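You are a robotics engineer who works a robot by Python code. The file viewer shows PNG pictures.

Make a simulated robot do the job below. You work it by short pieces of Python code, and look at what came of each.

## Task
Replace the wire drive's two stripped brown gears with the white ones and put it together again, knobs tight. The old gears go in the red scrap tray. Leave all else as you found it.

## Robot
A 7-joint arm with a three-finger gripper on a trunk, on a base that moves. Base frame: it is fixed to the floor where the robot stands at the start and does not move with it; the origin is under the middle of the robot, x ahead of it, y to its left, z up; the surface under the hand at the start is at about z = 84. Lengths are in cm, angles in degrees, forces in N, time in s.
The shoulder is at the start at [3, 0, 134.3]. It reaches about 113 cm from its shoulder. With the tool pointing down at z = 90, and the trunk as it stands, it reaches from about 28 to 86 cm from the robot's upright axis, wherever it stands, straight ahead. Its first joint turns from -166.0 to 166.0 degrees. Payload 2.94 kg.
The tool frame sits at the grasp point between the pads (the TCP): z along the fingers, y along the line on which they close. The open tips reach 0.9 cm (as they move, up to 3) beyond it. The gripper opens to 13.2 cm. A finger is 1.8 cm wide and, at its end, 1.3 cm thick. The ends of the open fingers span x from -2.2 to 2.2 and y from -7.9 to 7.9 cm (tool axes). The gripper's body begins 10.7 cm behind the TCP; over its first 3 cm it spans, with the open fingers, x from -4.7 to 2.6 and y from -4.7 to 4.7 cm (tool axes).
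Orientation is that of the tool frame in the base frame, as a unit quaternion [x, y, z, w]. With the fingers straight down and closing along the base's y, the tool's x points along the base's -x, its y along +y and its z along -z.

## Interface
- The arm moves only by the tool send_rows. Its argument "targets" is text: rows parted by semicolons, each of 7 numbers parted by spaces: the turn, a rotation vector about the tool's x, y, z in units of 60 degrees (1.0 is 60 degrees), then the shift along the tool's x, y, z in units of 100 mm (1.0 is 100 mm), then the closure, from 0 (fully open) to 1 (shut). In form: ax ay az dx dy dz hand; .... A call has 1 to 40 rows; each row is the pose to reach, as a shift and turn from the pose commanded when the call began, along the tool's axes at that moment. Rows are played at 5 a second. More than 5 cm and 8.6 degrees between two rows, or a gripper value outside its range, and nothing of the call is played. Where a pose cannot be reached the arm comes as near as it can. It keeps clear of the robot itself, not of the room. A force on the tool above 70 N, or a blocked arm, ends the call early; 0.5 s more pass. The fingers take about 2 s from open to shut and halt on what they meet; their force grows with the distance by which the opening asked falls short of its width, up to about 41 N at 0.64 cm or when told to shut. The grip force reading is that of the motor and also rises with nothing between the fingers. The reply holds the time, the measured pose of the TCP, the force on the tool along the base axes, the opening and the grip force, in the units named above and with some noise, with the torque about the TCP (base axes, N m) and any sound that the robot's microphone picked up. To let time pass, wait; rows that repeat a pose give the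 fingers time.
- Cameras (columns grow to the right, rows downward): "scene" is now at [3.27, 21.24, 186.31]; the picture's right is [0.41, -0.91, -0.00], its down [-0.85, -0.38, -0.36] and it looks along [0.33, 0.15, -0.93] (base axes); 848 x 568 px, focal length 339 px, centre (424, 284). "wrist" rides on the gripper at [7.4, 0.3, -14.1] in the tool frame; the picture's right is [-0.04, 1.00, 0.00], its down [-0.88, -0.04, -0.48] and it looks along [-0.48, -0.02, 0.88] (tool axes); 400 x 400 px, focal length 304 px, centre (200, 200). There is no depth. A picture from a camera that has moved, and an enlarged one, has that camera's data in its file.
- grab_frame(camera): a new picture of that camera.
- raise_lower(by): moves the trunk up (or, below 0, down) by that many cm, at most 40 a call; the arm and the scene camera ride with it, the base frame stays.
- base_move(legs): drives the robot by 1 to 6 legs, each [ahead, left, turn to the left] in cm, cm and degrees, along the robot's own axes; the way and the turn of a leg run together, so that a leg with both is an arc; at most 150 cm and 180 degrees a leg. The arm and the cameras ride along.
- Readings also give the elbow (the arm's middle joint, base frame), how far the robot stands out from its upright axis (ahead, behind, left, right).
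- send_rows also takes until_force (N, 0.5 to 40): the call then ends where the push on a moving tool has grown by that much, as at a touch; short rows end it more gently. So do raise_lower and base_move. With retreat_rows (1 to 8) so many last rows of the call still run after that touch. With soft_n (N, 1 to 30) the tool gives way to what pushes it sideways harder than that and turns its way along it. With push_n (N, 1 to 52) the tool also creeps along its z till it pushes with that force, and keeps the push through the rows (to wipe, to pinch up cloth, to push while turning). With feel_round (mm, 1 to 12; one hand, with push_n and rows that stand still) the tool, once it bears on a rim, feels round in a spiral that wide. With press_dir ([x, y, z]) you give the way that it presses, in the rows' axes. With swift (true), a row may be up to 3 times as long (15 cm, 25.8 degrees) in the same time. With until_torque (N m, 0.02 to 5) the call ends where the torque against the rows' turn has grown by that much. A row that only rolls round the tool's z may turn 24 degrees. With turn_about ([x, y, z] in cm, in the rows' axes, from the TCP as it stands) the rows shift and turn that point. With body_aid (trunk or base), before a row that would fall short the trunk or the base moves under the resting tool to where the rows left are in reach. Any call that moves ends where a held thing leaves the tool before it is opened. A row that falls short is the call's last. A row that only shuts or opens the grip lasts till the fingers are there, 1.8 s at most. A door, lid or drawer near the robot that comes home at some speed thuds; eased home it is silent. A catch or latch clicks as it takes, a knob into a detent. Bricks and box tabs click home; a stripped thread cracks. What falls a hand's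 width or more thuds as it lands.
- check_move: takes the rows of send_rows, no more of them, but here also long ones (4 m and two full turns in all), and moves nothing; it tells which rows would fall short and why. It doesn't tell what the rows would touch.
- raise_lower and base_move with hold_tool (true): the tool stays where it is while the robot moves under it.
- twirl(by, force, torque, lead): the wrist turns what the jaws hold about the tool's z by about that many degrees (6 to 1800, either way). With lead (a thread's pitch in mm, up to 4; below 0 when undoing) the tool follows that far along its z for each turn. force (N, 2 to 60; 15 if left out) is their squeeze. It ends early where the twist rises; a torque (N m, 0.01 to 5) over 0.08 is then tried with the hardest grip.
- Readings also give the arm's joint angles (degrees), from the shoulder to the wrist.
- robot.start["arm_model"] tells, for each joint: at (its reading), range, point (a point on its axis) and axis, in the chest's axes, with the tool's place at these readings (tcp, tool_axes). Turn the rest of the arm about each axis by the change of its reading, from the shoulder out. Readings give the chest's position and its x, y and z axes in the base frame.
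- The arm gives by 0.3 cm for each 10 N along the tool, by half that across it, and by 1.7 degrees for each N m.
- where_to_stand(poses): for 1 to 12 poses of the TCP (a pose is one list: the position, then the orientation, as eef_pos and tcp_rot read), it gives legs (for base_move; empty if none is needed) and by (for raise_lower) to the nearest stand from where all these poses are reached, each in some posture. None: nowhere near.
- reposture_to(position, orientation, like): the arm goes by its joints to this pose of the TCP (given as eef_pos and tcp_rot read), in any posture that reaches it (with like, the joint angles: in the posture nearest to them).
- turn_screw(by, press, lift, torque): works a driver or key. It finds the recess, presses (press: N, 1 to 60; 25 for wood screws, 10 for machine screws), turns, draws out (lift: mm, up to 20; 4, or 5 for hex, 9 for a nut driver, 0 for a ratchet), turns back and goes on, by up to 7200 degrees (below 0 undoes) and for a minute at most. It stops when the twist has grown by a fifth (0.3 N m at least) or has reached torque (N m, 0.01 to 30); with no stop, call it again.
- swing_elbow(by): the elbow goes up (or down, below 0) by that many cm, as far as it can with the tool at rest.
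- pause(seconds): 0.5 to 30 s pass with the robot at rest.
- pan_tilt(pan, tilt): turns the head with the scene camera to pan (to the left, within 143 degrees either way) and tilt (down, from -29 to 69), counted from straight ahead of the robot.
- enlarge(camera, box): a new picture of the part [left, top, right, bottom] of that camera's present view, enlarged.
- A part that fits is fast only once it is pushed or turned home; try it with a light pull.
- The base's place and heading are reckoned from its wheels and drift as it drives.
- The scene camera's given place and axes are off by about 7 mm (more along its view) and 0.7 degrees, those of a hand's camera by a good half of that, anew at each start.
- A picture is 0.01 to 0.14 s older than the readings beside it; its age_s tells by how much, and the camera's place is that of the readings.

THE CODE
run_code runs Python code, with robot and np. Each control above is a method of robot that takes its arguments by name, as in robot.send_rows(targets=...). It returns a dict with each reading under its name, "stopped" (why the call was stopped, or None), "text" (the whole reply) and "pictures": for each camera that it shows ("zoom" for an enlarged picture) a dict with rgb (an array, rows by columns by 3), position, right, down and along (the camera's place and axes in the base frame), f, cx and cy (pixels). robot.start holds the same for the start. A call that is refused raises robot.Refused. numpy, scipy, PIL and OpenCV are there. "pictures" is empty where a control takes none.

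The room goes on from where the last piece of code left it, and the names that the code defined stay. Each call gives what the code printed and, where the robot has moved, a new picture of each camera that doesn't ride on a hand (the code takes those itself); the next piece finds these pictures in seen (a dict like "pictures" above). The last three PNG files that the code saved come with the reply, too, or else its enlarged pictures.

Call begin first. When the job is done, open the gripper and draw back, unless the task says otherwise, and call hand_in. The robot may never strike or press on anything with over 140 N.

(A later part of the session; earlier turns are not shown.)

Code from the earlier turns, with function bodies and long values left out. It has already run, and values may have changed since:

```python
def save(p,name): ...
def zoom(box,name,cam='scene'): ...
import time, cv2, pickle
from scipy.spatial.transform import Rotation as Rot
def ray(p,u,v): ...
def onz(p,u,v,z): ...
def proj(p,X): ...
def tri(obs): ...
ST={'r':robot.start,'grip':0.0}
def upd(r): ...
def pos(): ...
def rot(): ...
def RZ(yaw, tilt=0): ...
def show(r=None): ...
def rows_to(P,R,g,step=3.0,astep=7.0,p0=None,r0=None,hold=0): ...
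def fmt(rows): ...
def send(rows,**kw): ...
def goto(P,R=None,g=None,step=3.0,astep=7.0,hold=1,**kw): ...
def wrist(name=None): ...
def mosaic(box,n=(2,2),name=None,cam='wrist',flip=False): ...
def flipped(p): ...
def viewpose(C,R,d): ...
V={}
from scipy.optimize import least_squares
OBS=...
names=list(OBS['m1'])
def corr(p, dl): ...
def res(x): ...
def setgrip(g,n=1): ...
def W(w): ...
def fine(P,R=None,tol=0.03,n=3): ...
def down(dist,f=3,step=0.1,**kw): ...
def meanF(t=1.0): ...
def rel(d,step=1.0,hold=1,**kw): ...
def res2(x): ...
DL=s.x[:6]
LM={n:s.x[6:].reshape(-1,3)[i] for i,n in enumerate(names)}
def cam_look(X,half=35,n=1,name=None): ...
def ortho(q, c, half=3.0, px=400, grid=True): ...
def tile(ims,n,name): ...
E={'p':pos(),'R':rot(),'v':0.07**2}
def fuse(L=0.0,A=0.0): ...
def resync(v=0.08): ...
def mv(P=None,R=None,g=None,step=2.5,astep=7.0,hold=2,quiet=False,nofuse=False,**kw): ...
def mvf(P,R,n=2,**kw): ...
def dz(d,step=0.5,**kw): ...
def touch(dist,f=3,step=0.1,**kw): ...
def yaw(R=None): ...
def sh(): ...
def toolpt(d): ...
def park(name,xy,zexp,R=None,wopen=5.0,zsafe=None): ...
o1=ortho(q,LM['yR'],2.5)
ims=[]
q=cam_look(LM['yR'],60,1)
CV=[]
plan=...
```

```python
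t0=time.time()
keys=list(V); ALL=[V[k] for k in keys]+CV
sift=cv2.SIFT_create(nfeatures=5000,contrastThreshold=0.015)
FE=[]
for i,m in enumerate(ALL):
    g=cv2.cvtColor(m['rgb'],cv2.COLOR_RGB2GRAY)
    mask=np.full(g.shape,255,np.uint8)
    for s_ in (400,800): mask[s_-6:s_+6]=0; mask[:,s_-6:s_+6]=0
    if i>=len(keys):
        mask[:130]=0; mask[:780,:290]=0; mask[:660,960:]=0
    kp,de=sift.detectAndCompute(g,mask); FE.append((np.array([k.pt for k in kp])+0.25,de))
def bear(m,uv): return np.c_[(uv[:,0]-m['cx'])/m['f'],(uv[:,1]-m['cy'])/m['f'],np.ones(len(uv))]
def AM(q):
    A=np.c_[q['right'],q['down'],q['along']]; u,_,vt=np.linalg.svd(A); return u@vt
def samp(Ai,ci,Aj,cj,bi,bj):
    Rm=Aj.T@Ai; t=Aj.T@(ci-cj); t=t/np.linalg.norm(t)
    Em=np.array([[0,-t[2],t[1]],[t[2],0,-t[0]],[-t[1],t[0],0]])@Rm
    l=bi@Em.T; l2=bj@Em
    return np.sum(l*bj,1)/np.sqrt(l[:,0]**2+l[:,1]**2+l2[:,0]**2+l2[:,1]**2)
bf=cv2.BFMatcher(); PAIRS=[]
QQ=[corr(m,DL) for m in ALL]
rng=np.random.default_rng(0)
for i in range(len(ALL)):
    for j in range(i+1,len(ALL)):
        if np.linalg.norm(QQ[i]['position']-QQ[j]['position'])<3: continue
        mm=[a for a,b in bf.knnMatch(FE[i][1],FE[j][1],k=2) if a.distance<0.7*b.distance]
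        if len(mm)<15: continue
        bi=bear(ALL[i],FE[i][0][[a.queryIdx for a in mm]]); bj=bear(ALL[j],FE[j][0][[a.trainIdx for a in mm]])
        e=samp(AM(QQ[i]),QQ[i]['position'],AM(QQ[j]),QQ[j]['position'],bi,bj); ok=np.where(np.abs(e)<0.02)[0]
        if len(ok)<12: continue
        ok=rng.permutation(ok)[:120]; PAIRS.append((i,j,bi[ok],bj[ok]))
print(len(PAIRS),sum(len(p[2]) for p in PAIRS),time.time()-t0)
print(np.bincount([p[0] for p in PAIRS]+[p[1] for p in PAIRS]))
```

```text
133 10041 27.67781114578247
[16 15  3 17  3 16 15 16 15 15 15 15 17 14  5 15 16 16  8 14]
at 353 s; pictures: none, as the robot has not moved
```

```python
t0=time.time()
NV=len(ALL); A0=[AM(m) for m in ALL]
def vpose(i,dl,pv):
    m=ALL[i]; c=m['position']+A0[i]@dl[:3]; A=A0[i]@Rot.from_rotvec(np.radians(dl[3:6])).as_matrix()
    Rv=Rot.from_rotvec(np.radians(pv[3:])).as_matrix()
    return Rv@A, m['tcp']+pv[:3]+Rv@(c-m['tcp'])
def resB(x):
    dl=x[:6]; PV=x[6:6+6*NV].reshape(-1,6); X=x[6+6*NV:].reshape(-1,3)
    ps=[vpose(i,dl,PV[i]) for i in range(NV)]
    e=np.concatenate([samp(*ps[i],*ps[j],bi,bj) for i,j,bi,bj in PAIRS])/SIG
    e=np.sign(e)*np.sqrt(np.log1p(e*e))
    o=[]
    for i,k in enumerate(keys):
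        A,c=ps[i]; m=ALL[i]
        idx=[names.index(n) for n in OBS[k]]; d=(X[idx]-c)@A
        o.append(((d[:,:2]/d[:,2:]*m['f']+[m['cx'],m['cy']])-np.array(list(OBS[k].values()))).ravel()/1.2)
    return np.r_[e,np.concatenate(o),(PV[:,:3]/0.08).ravel(),(PV[:,3:]/0.13).ravel(),dl[:3]/0.5,dl[3:]/0.6]
x=np.r_[DL,np.zeros(6*NV),np.array([LM[n] for n in names]).ravel()]
for SIG in (0.006,0.002,0.0007):
    s=least_squares(resB,x,max_nfev=10); x=s.x; print(SIG,x[:6],s.cost,time.time()-t0)
cov=np.linalg.inv(s.jac.T@s.jac); print('sd',np.sqrt(np.diag(cov))[:6])
PV=x[6:6+6*NV].reshape(-1,6); print(np.c_[[m['tcp'] for m in ALL],PV])
XB=x[6+6*NV:].reshape(-1,3)
for n,X in zip(names,XB): print(n,X,X-LM[n])
```

```text
0.006 [-0.52  0.08  0.29 -0.35  0.54  0.29] 705.721978652908 21.741034269332886
0.002 [-0.47  0.04  0.25 -0.34  0.47  0.23] 1802.8950586261549 44.28981113433838
0.0007 [-0.47  0.01  0.22 -0.34  0.46  0.26] 3672.0812836929904 67.02969717979431
sd [0.04 0.09 0.14 0.04 0.06 0.1 ]
[[ 53.27   7.64 113.39   0.     0.03   0.07  -0.02  -0.07   0.05]
 [ 57.58  -0.73 113.74  -0.01  -0.13   0.08  -0.02   0.07   0.03]
 [ 67.6   -1.33 113.39   0.01  -0.07  -0.     0.02  -0.03  -0.02]
 [ 58.43  16.23 113.58   0.01  -0.13  -0.02  -0.07   0.     0.01]
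 [ 68.26  15.69 113.38  -0.04   0.02   0.     0.11   0.07  -0.03]
 [ 60.29   8.28 117.95   0.03   0.07  -0.04   0.06   0.07   0.  ]
 [ 65.71  -8.07 111.06   0.03  -0.02  -0.02  -0.06  -0.18   0.01]
 [ 52.12  -8.   108.92  -0.04  -0.01   0.11   0.08  -0.01  -0.07]
 [ 49.89   6.13 108.2    0.07   0.    -0.08   0.04  -0.05   0.02]
 [ 52.13  20.09 108.79   0.04   0.05  -0.08   0.01  -0.04  -0.07]
 [ 66.08  17.98 111.    -0.03  -0.09   0.01  -0.02   0.15  -0.1 ]
 [ 61.99   5.02 109.07  -0.04   0.03  -0.01  -0.03  -0.11   0.  ]
 [ 56.13   4.86 122.03  -0.08  -0.     0.     0.01   0.03   0.04]
 [ 63.82   5.02 112.99   0.02   0.06   0.01   0.11   0.05   0.06]
 [ 46.07   4.91 105.87   0.01   0.06  -0.01  -0.03   0.01  -0.07]
 [ 58.    -5.88 110.02   0.05  -0.03  -0.01  -0.04   0.06   0.03]
 [ 66.22   0.11 108.91  -0.     0.1    0.03  -0.    -0.06   0.06]
 [ 59.98  11.89 110.07  -0.04   0.01  -0.     0.02   0.07   0.05]
 [ 61.97  16.07 108.93   0.02   0.05  -0.08   0.02   0.     0.03]
 [ 67.94   3.89 110.08  -0.01  -0.01   0.01  -0.03   0.02  -0.01]]
postBL [69.99 12.96 97.76] [-0.14  0.1   0.03]
postFR [57.68 -2.39 97.74] [ 0.23 -0.14 -0.01]
pinL [66.14  7.79 93.98] [-0.02  0.05  0.04]
pinR [65.68  2.43 93.96] [ 0.11  0.04 -0.05]
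pinion [59.57  5.67 93.78] [ 0.05 -0.12  0.02]
redL [66.55 12.55 95.41] [-0.12  0.03  0.03]
redR [65.28 -2.32 95.43] [ 0.21  0.02 -0.02]
handle [ 63.84   5.3  100.8 ] [ 0.05 -0.01  0.03]
yL [ 59.04  13.89 100.78] [-0.13 -0.14  0.06]
yR [ 68.63  -3.36 100.7 ] [0.22 0.13 0.02]
bL [62.06  8.15 97.22] [-0.02 -0.05  0.06]
bR [61.59  2.78 97.17] [ 0.12 -0.07  0.02]
at 353 s; pictures: none, as the robot has not moved
```

```python
DL=x[:6].copy(); LM={n:X.copy() for n,X in zip(names,XB)}
OC=np.mean([LM[n][:2] for n in ('postBL','postFR','yL','yR')],0)
ang=[]
for a,b in (('redL','redR'),('postBL','yR'),('yL','postFR')):
    d=LM[a]-LM[b]; ang.append(np.degrees(np.arctan2(-d[0],d[1])))
TH=np.mean(ang); print(OC,ang)
RD=Rot.from_euler('z',TH,degrees=True)
def D2B(x,y,z): return RD.apply([x,y,0])+[OC[0],OC[1],z]
def B2D(X): return RD.inv().apply(np.array(X)-[OC[0],OC[1],0])
for n in names: print(n,B2D(LM[n]))
setgrip(W(5.0),1)
mv([68,0,110],RZ(-60)); mvf([*LM['yR'][:2],104.5],RZ(-30)); sh()
q=cam_look(LM['yR'],60,1); tile([ortho(q,LM['yR'],2.5)],1,'a.png')
```

```text
[63.83  5.28] [np.float64(-4.893744503010341), np.float64(-4.759012101749564), np.float64(-4.788502820995058)]
postBL [ 5.49  8.17 97.76]
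postFR [-5.49 -8.16 97.74]
pinL [ 2.08  2.7  93.98]
pinR [ 2.07 -2.68 93.96]
pinion [-4.28  0.04 93.78]
redL [ 2.09  7.48 95.41]
redR [ 2.07 -7.45 95.43]
handle [  0.01   0.02 100.8 ]
yL [ -5.5    8.18 100.78]
yR [  5.5  -8.2 100.7]
bL [-2.01  2.72 97.22]
bR [-2.03 -2.68 97.17]
t 361.1 pos [68.73, -3.46, 104.57] yaw/pitch/roll [-29.7   0.2   0.1] F [1.0, -0.8, 0.6] T [0.02, 0.0, -0.03] w 4.98 ff 0.2 stop None
   est [ 68.66  -3.39 104.52] yaw -29.9
at 361 s; pictures: scene, a.png
```

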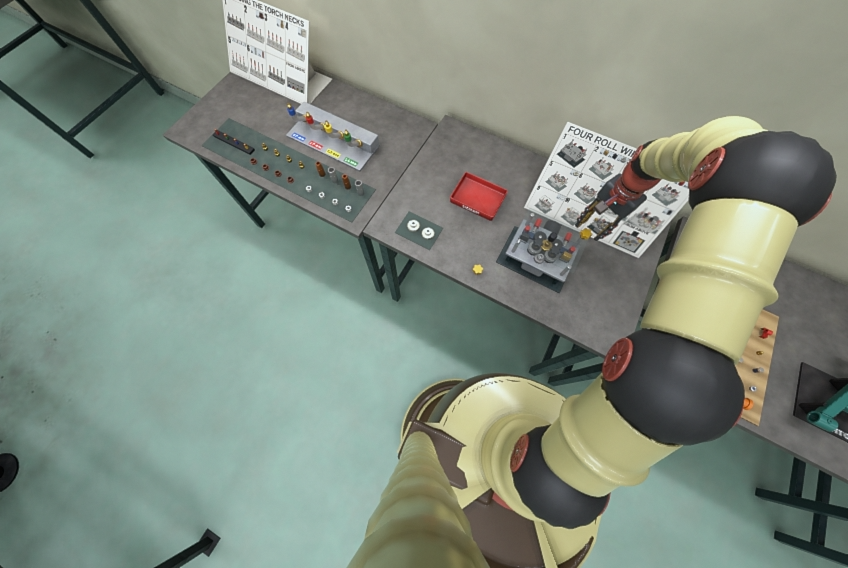

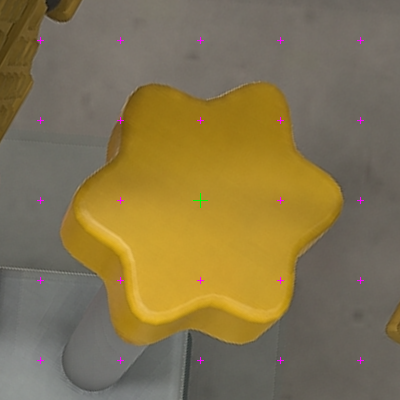

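```python
r=mv([*LM['yR'][:2],102.2],RZ(-30),step=0.5,until_force=4); sh()
setgrip(W(3.4),2); setgrip(1.0,3); print(meanF()); sh()
y0=yaw()
for k in (0.5,1,1.5,2,3,5,8):
    r=mv(R=RZ(y0+k),hold=2,nofuse=True); print(k,'yaw %.1f'%yaw(rot()),r['force'],r['torque'])
    if abs(r['torque'][2])>1.2: break
def undo(n=3,lead=-1.0,force=15):
    for i in range(n):
        r=upd(robot.twirl(by=-1440,force=force,lead=lead)); show(); print(r['text'].split('head pan')[1].split('\n')[1:])
        if r['stopped']: break
    resync(); ST['grip']=1.0 if r['finger_force']>5 else W(r['grip_width'])
    return r
r=undo(2)
mosaic([120,70,280,230],(1,1),'a.png',flip=True);
```

```text
t 362.7 pos [68.68, -3.29, 102.11] yaw/pitch/roll [-29.7   0.2   0.1] F [0.1, 0.1, 0.7] T [0.0, 0.03, 0.01] w 4.98 ff 0.1 stop None
   est [ 68.65  -3.34 102.17] yaw -29.9
(array([-1.1, -1. ,  2.9]), array([-0.03,  0.05, -0.01]))
t 366.3 pos [68.63, -3.33, 102.16] yaw/pitch/roll [-30.1   0.1   0. ] F [-1.1, -1.0, 2.9] T [-0.03, 0.05, -0.01] w 3.2 ff 40.5 stop None
   est [ 68.65  -3.34 102.17] yaw -29.9
0.5 yaw -29.7 [-1.7, -0.4, 2.2] [-0.07, 0.16, -0.06]
1 yaw -29.3 [-0.6, -0.9, -0.3] [-0.11, 0.13, -0.06]
1.5 yaw -29.0 [-1.9, -0.6, 1.6] [0.01, 0.0, -0.04]
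2 yaw -28.5 [-1.9, -0.9, 2.3] [0.02, -0.03, -0.06]
3 yaw -27.2 [-1.7, -0.8, 2.9] [-0.01, 0.0, -0.08]
5 yaw -25.2 [-1.3, -0.4, 0.6] [0.02, -0.04, -0.09]
8 yaw -22.3 [-1.6, -1.3, -0.4] [0.03, -0.05, -0.05]
t 432.4 pos [68.67, -3.2, 102.54] yaw/pitch/roll [147.8   1.1  -0.2] F [-0.3, 0.5, -0.4] T [-0.01, -0.01, 0.0] w 4.69 ff 0.0 stop None
['fingers rolled: -890.0', 'strokes: 6']
t 508.8 pos [68.58, -3.28, 103.27] yaw/pitch/roll [44.1  1.4 -0.1] F [-1.1, 0.0, -1.3] T [0.02, 0.0, -0.01] w 3.2 ff 40.9 stop it has come off its thread and is still held
['fingers rolled: -778.0', 'strokes: 7', 'stopped: it has come off its thread and is still held']
at 509 s; pictures: scene, a.png
```

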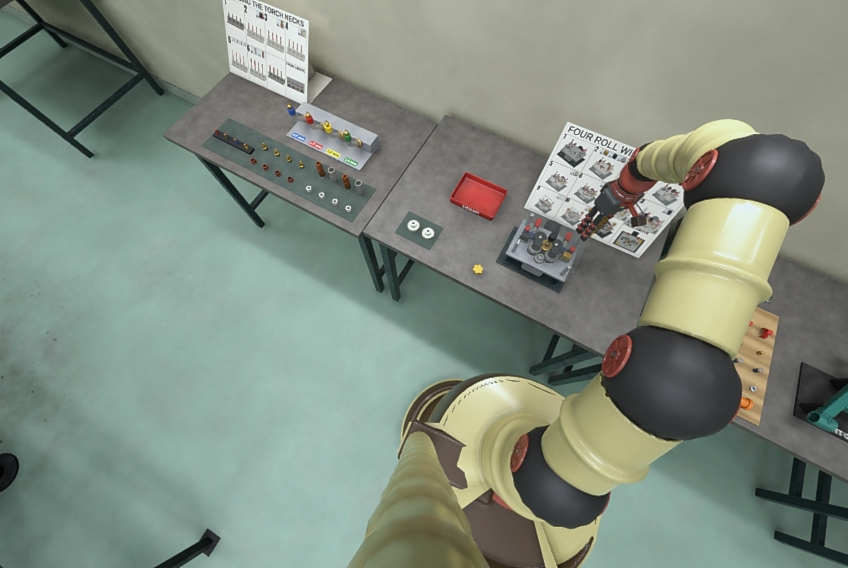

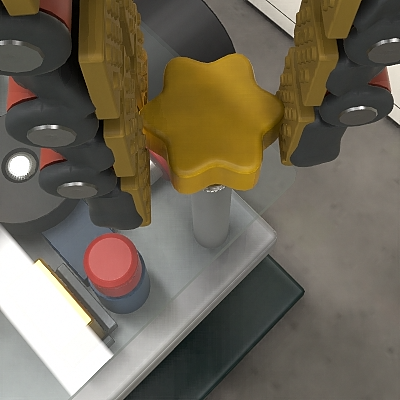

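```python
r=dz(2.5,0.2,until_force=5); sh()
dz(4,1.5)
mv([56,22,110],RZ(0))
park('yR',(52,30),88.15,RZ(0))
def release(w0,w1):
    setgrip(W(w0),2); setgrip(W(w1),2)
a=mosaic([120,70,280,230],(1,1),flip=True)
release(3.3,5.0); dz(3,1.0); b=mosaic([120,70,280,230],(1,1),flip=True)
mv([52,30,108]); tile([a['rgb'],b['rgb']],2,'a.png')
```

```text
t 512.0 pos [68.51, -3.4, 106.02] yaw/pitch/roll [44.1  1.4 -0.1] F [0.0, -0.6, -0.6] T [-0.03, -0.01, -0.02] w 3.2 ff 40.9 stop None
   est [ 68.54  -3.34 105.91] yaw 44.1
t 524.8 pos [52.14, 30.07, 88.48] yaw/pitch/roll [ 0.1  0.  -0. ] F [0.5, 1.1, -0.3] T [-0.04, 0.01, 0.0] w 3.2 ff 40.7 stop stopped in row 13: the force on the tool changed by as much as was asked; the commanded pose now lies on the row's line, as far along as the tool got
   est [51.98 30.01 88.48] yaw 0.0
F [ 0.7 -0.1 -0.9]
at 531 s; pictures: scene, a.png
```

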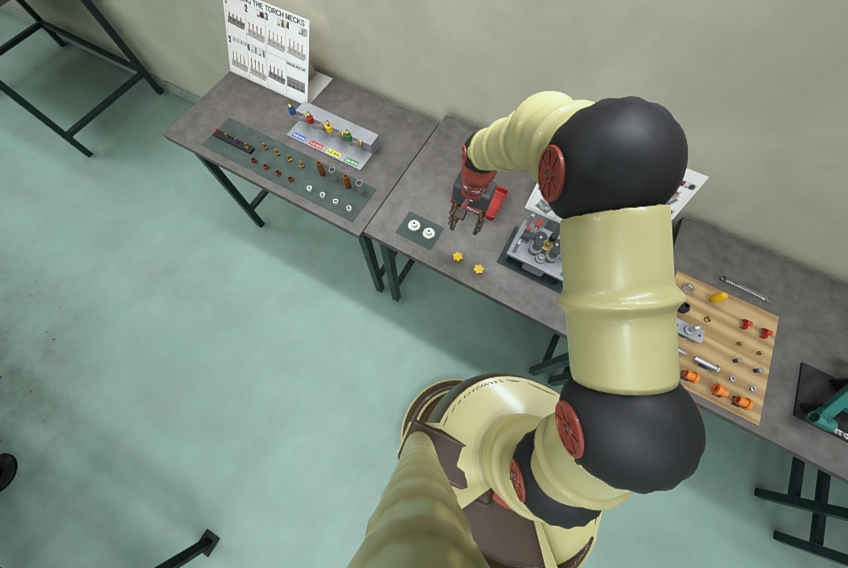

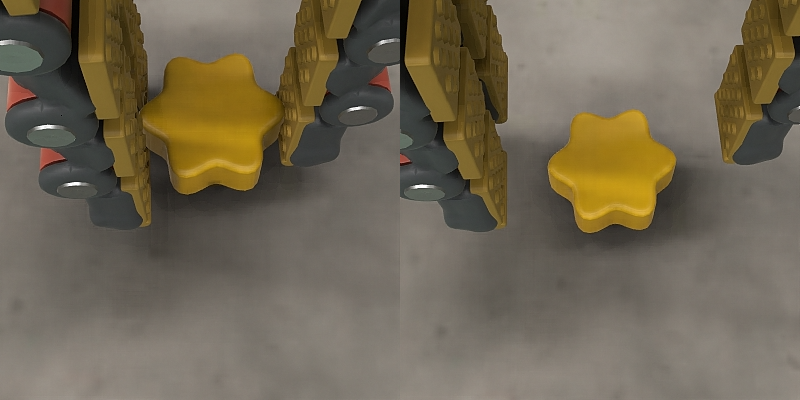

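```python
RDv=RZ(TH)
setgrip(W(4.0),1)
mvf(D2B(0,0,105),RDv); sh()
q=cam_look(LM['handle'],60,1); o=ortho(q,LM['handle'],2.5)
r=mv(D2B(0,0,101.5),RDv,step=0.5,until_force=4); sh()
setgrip(W(2.6),2); print(meanF(0.5)); setgrip(1.0,3); print(meanF()); sh()
COV0=corr(mosaic([0,0,400,400],(3,3),'b.png',flip=True),DL); COVP=(E['p'].copy(),E['R'])
tile([o],1,'a.png')
```

```text
t 536.7 pos [63.75, 5.36, 104.97] yaw/pitch/roll [-4.7 -0.   0.1] F [-0.5, 0.1, -0.5] T [0.04, 0.0, 0.0] w 4.07 ff 0.0 stop None
   est [ 63.81   5.3  104.99] yaw -4.8
t 538.7 pos [63.86, 5.28, 101.38] yaw/pitch/roll [-4.7 -0.   0.1] F [0.0, 0.9, 0.5] T [-0.05, 0.04, 0.01] w 4.07 ff 0.0 stop None
   est [ 63.84   5.28 101.45] yaw -4.8
(array([-0.3,  0.6,  0. ]), array([-0.02,  0.  , -0.01]))
(array([-0.6,  1. ,  0.4]), array([-0.02,  0.01, -0.08]))
t 542.8 pos [63.88, 5.26, 101.44] yaw/pitch/roll [-4.9  0.  -0. ] F [-0.6, 1.0, 0.4] T [-0.02, 0.01, -0.08] w 2.09 ff 40.8 stop None
   est [ 63.84   5.28 101.45] yaw -4.8
at 543 s; pictures: scene, b.png, a.png
```

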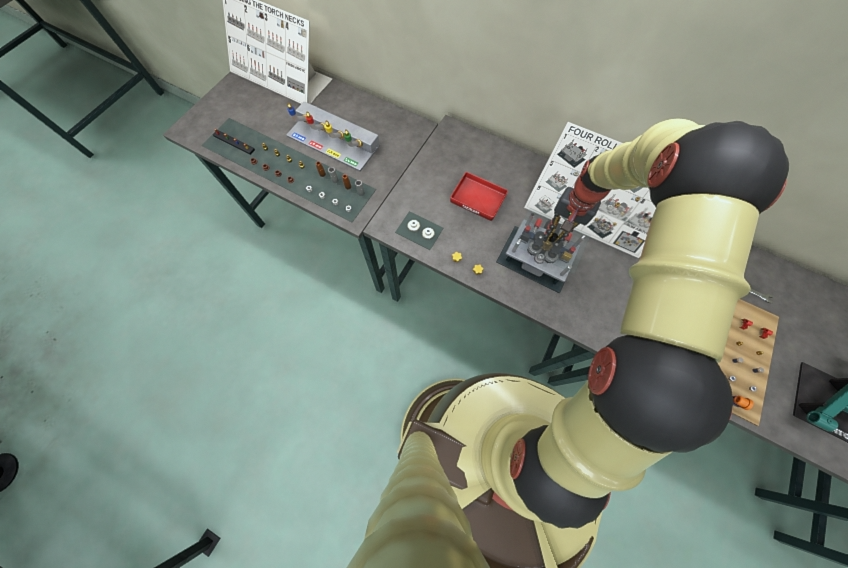

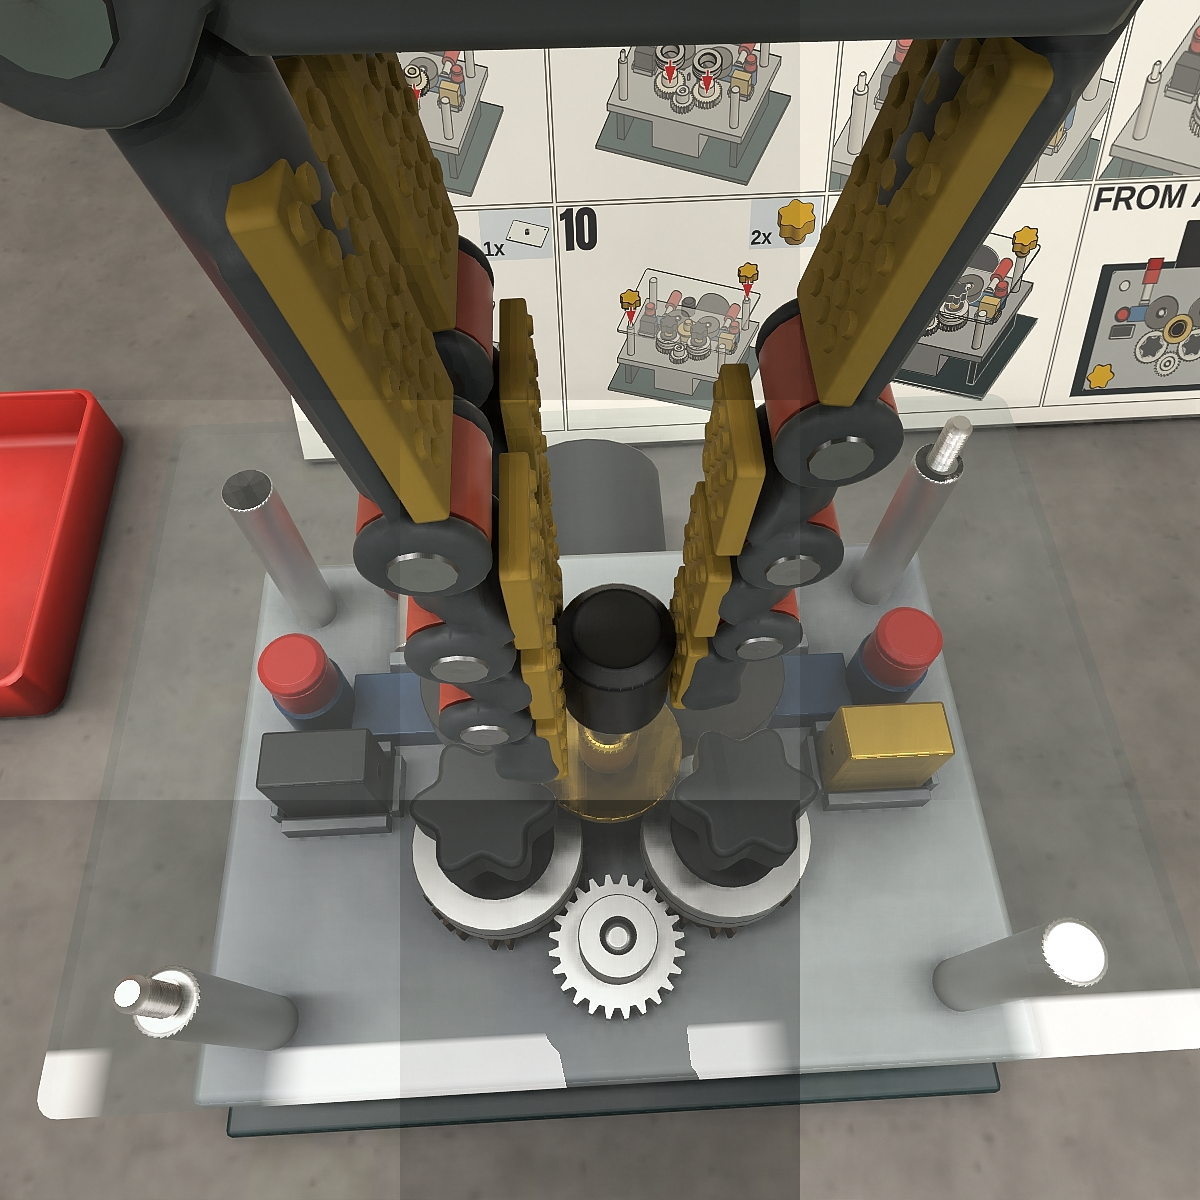

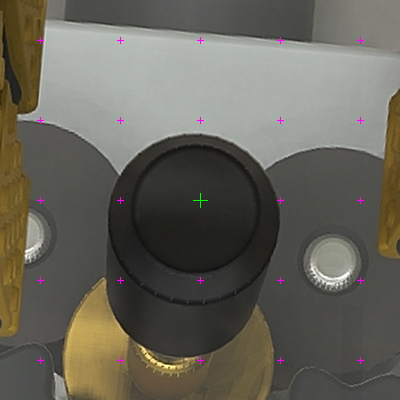

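```python
r=dz(2.4,0.12,until_force=7); sh(); print(meanF())
COV1=corr(mosaic([0,0,400,400],(3,3),'a.png',flip=True),DL)
hl=E['p']+[0,0,0]; zc=97.75+(E['p'][2]-101.45)+0.3
ims=[]
for d in ((-5.5,8.2),(5.5,-8.2)):
    X=D2B(*d,zc); q=cam_look(X,34,1); ims.append(ortho(q,X,1.5))
tile(ims,2,'b.png')
```

```text
t 547.6 pos [63.87, 5.35, 103.77] yaw/pitch/roll [-5.   0.  -0.1] F [-0.6, 0.2, -1.2] T [0.01, -0.02, 0.06] w 2.09 ff 40.7 stop None
   est [ 63.85   5.3  103.82] yaw -4.8
(array([ 0.4, -1.3, -2.1]), array([-0.02,  0.  ,  0.03]))
at 549 s; pictures: scene, a.png, b.png
```

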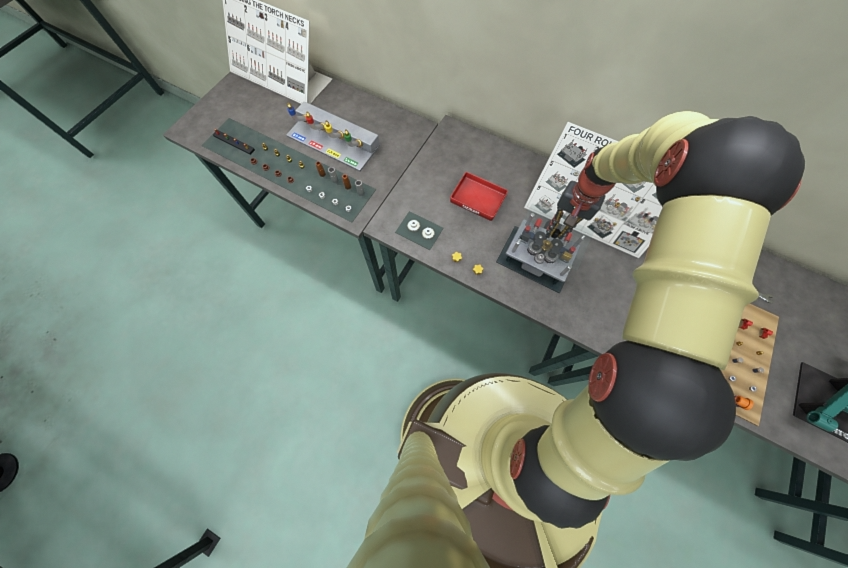

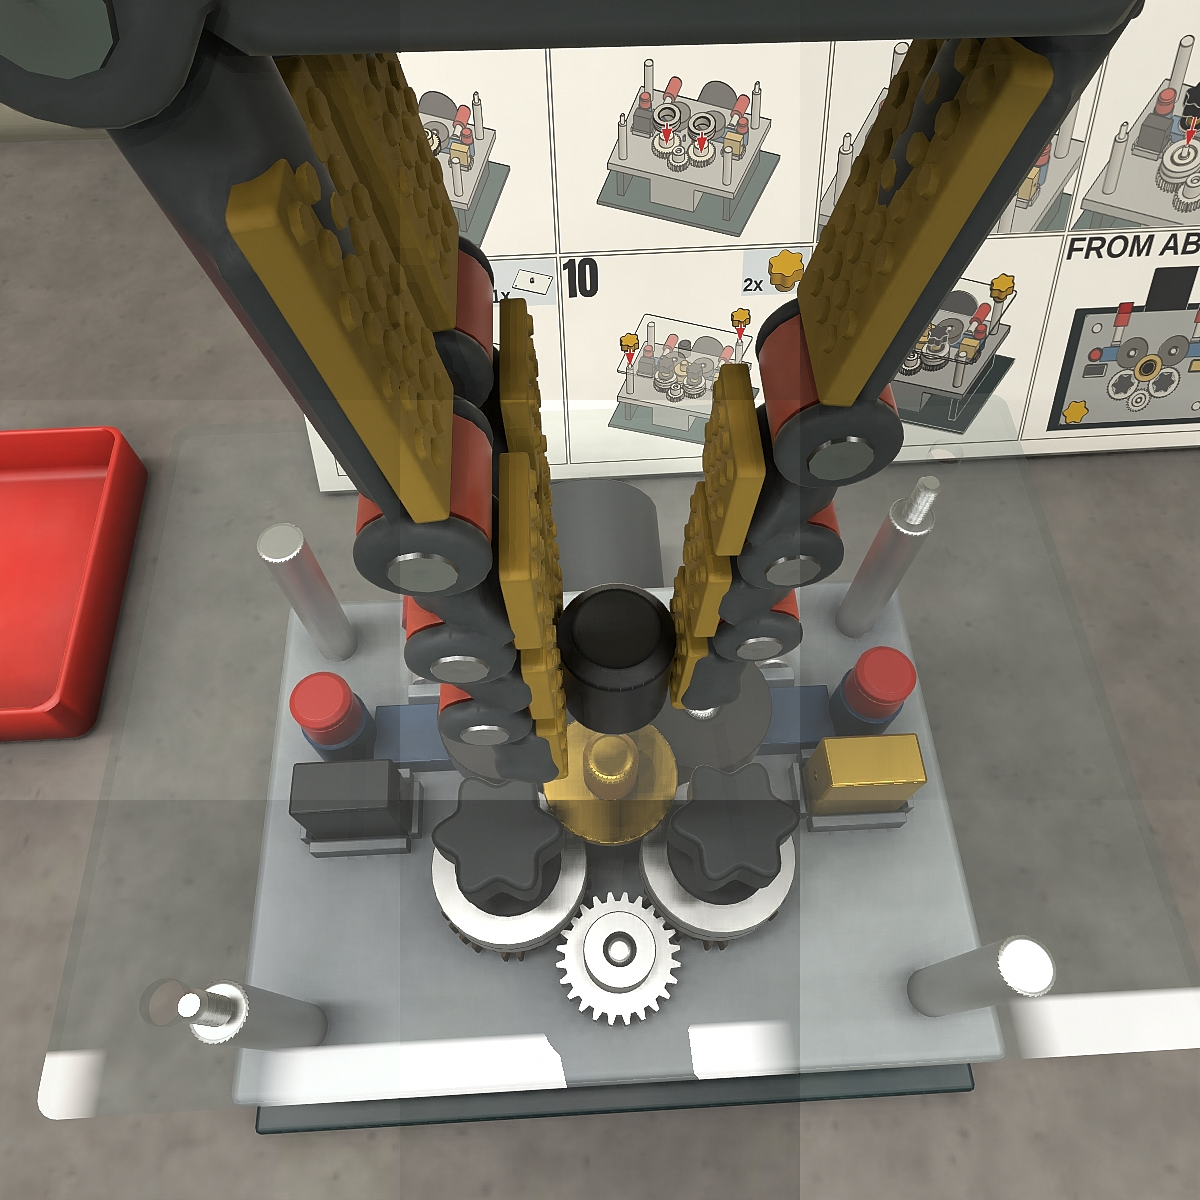

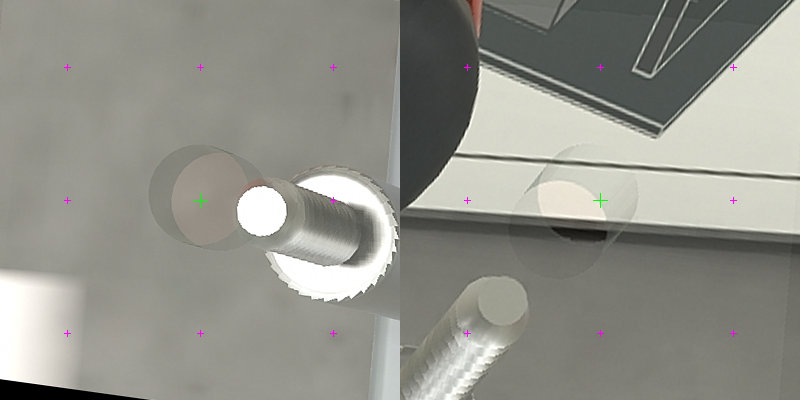

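```python
dz(3,1.0)
Pc=D2B(-7,-23,106.8); mv(Pc,RDv,step=1.5); 
mvf([Pc[0],Pc[1],91],RDv,step=1.5,until_force=5); sh()
q=corr(mosaic([0,0,400,400],(2,2),'a.png',flip=True),DL)
zoom([530,230,680,380],'b.png');
```

```text
t 563.0 pos [55.08, -17.21, 91.04] yaw/pitch/roll [-5.  0. -0.] F [0.9, 0.1, -1.3] T [-0.03, 0.02, -0.03] w 2.09 ff 40.7 stop None
   est [ 54.98 -17.11  91.01] yaw -4.9
at 563 s; pictures: scene, a.png, b.png
```

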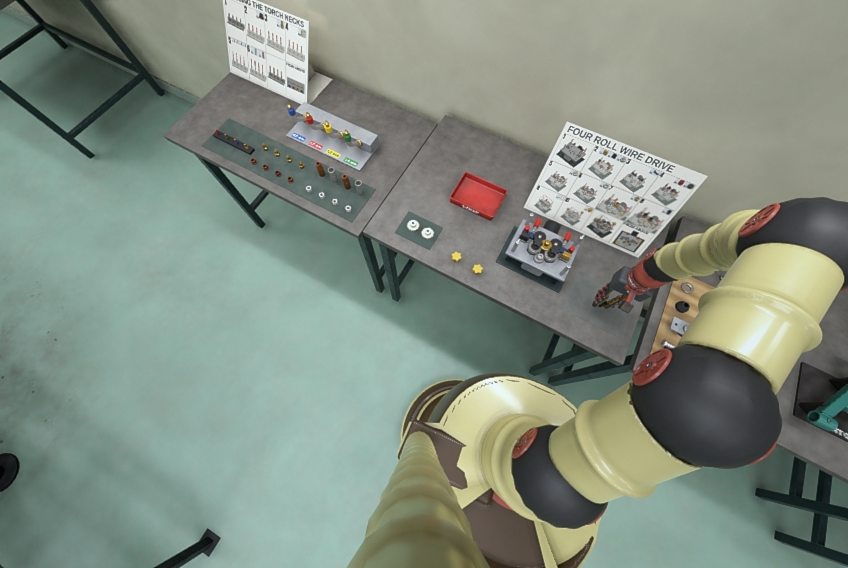

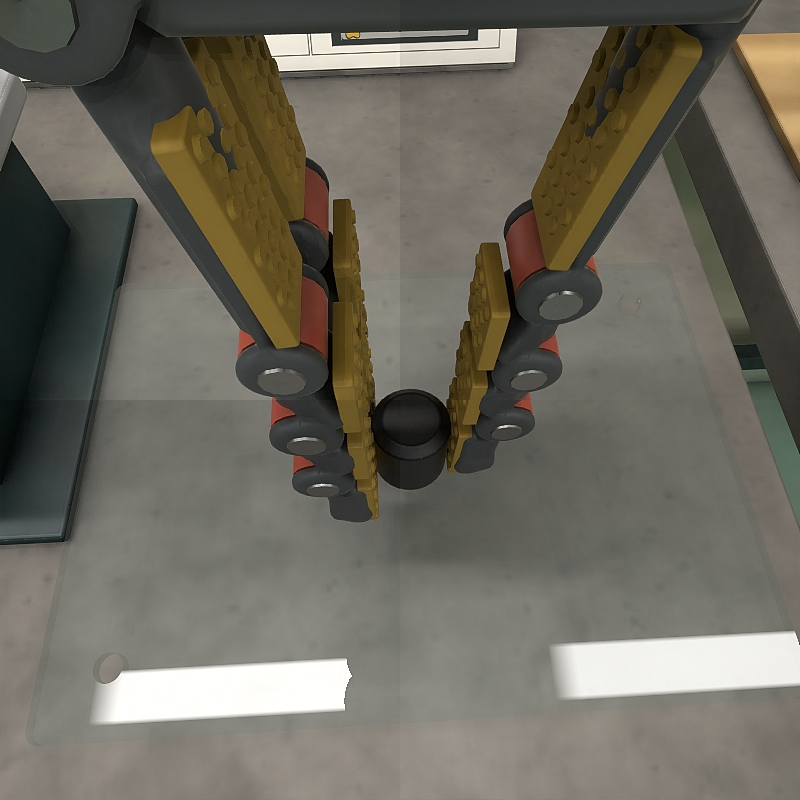

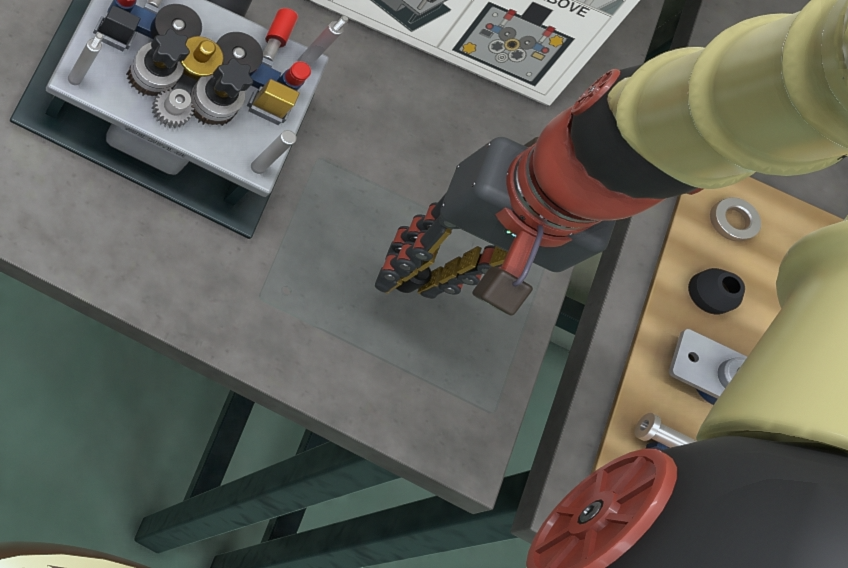

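```python
park('cover',Pc[:2],83.95+101.45-97.75,RDv)
COV2=corr(mosaic([0,0,400,400],(3,3),flip=True),DL)
release(2.3,4.5); dz(4,1.0); mv([Pc[0],Pc[1],108]); setgrip(0.0)
OV=[]
for yw,dd in ((TH,27),(TH-70,27),(TH+70,27)):
    R=RZ(yw); mv(viewpose(D2B(-1,0,94),R,dd+3),R); upd(robot.pause(seconds=0.6)); 
    OV.append(corr(mosaic([110,110,290,290],(3,3),'o%d.png'%len(OV),flip=True),DL)); print(pos())
```

```text
t 570.2 pos [55.08, -17.04, 87.71] yaw/pitch/roll [-4.5  0.1  0. ] F [0.4, -0.2, -1.3] T [0.03, 0.01, 0.02] w 2.09 ff 40.6 stop stopped in row 17: the force on the tool changed by as much as was asked; the commanded pose now lies on the row's line, as far along as the tool got
   est [ 54.93 -17.04  87.71] yaw -4.8
F [ 0.6  0.6 -0.3]
[ 55.63   6.46 106.32]
[ 61.43  12.34 106.15]
[ 59.64  -0.97 106.28]
at 591 s; pictures: scene, o0.png, o1.png, o2.png
```

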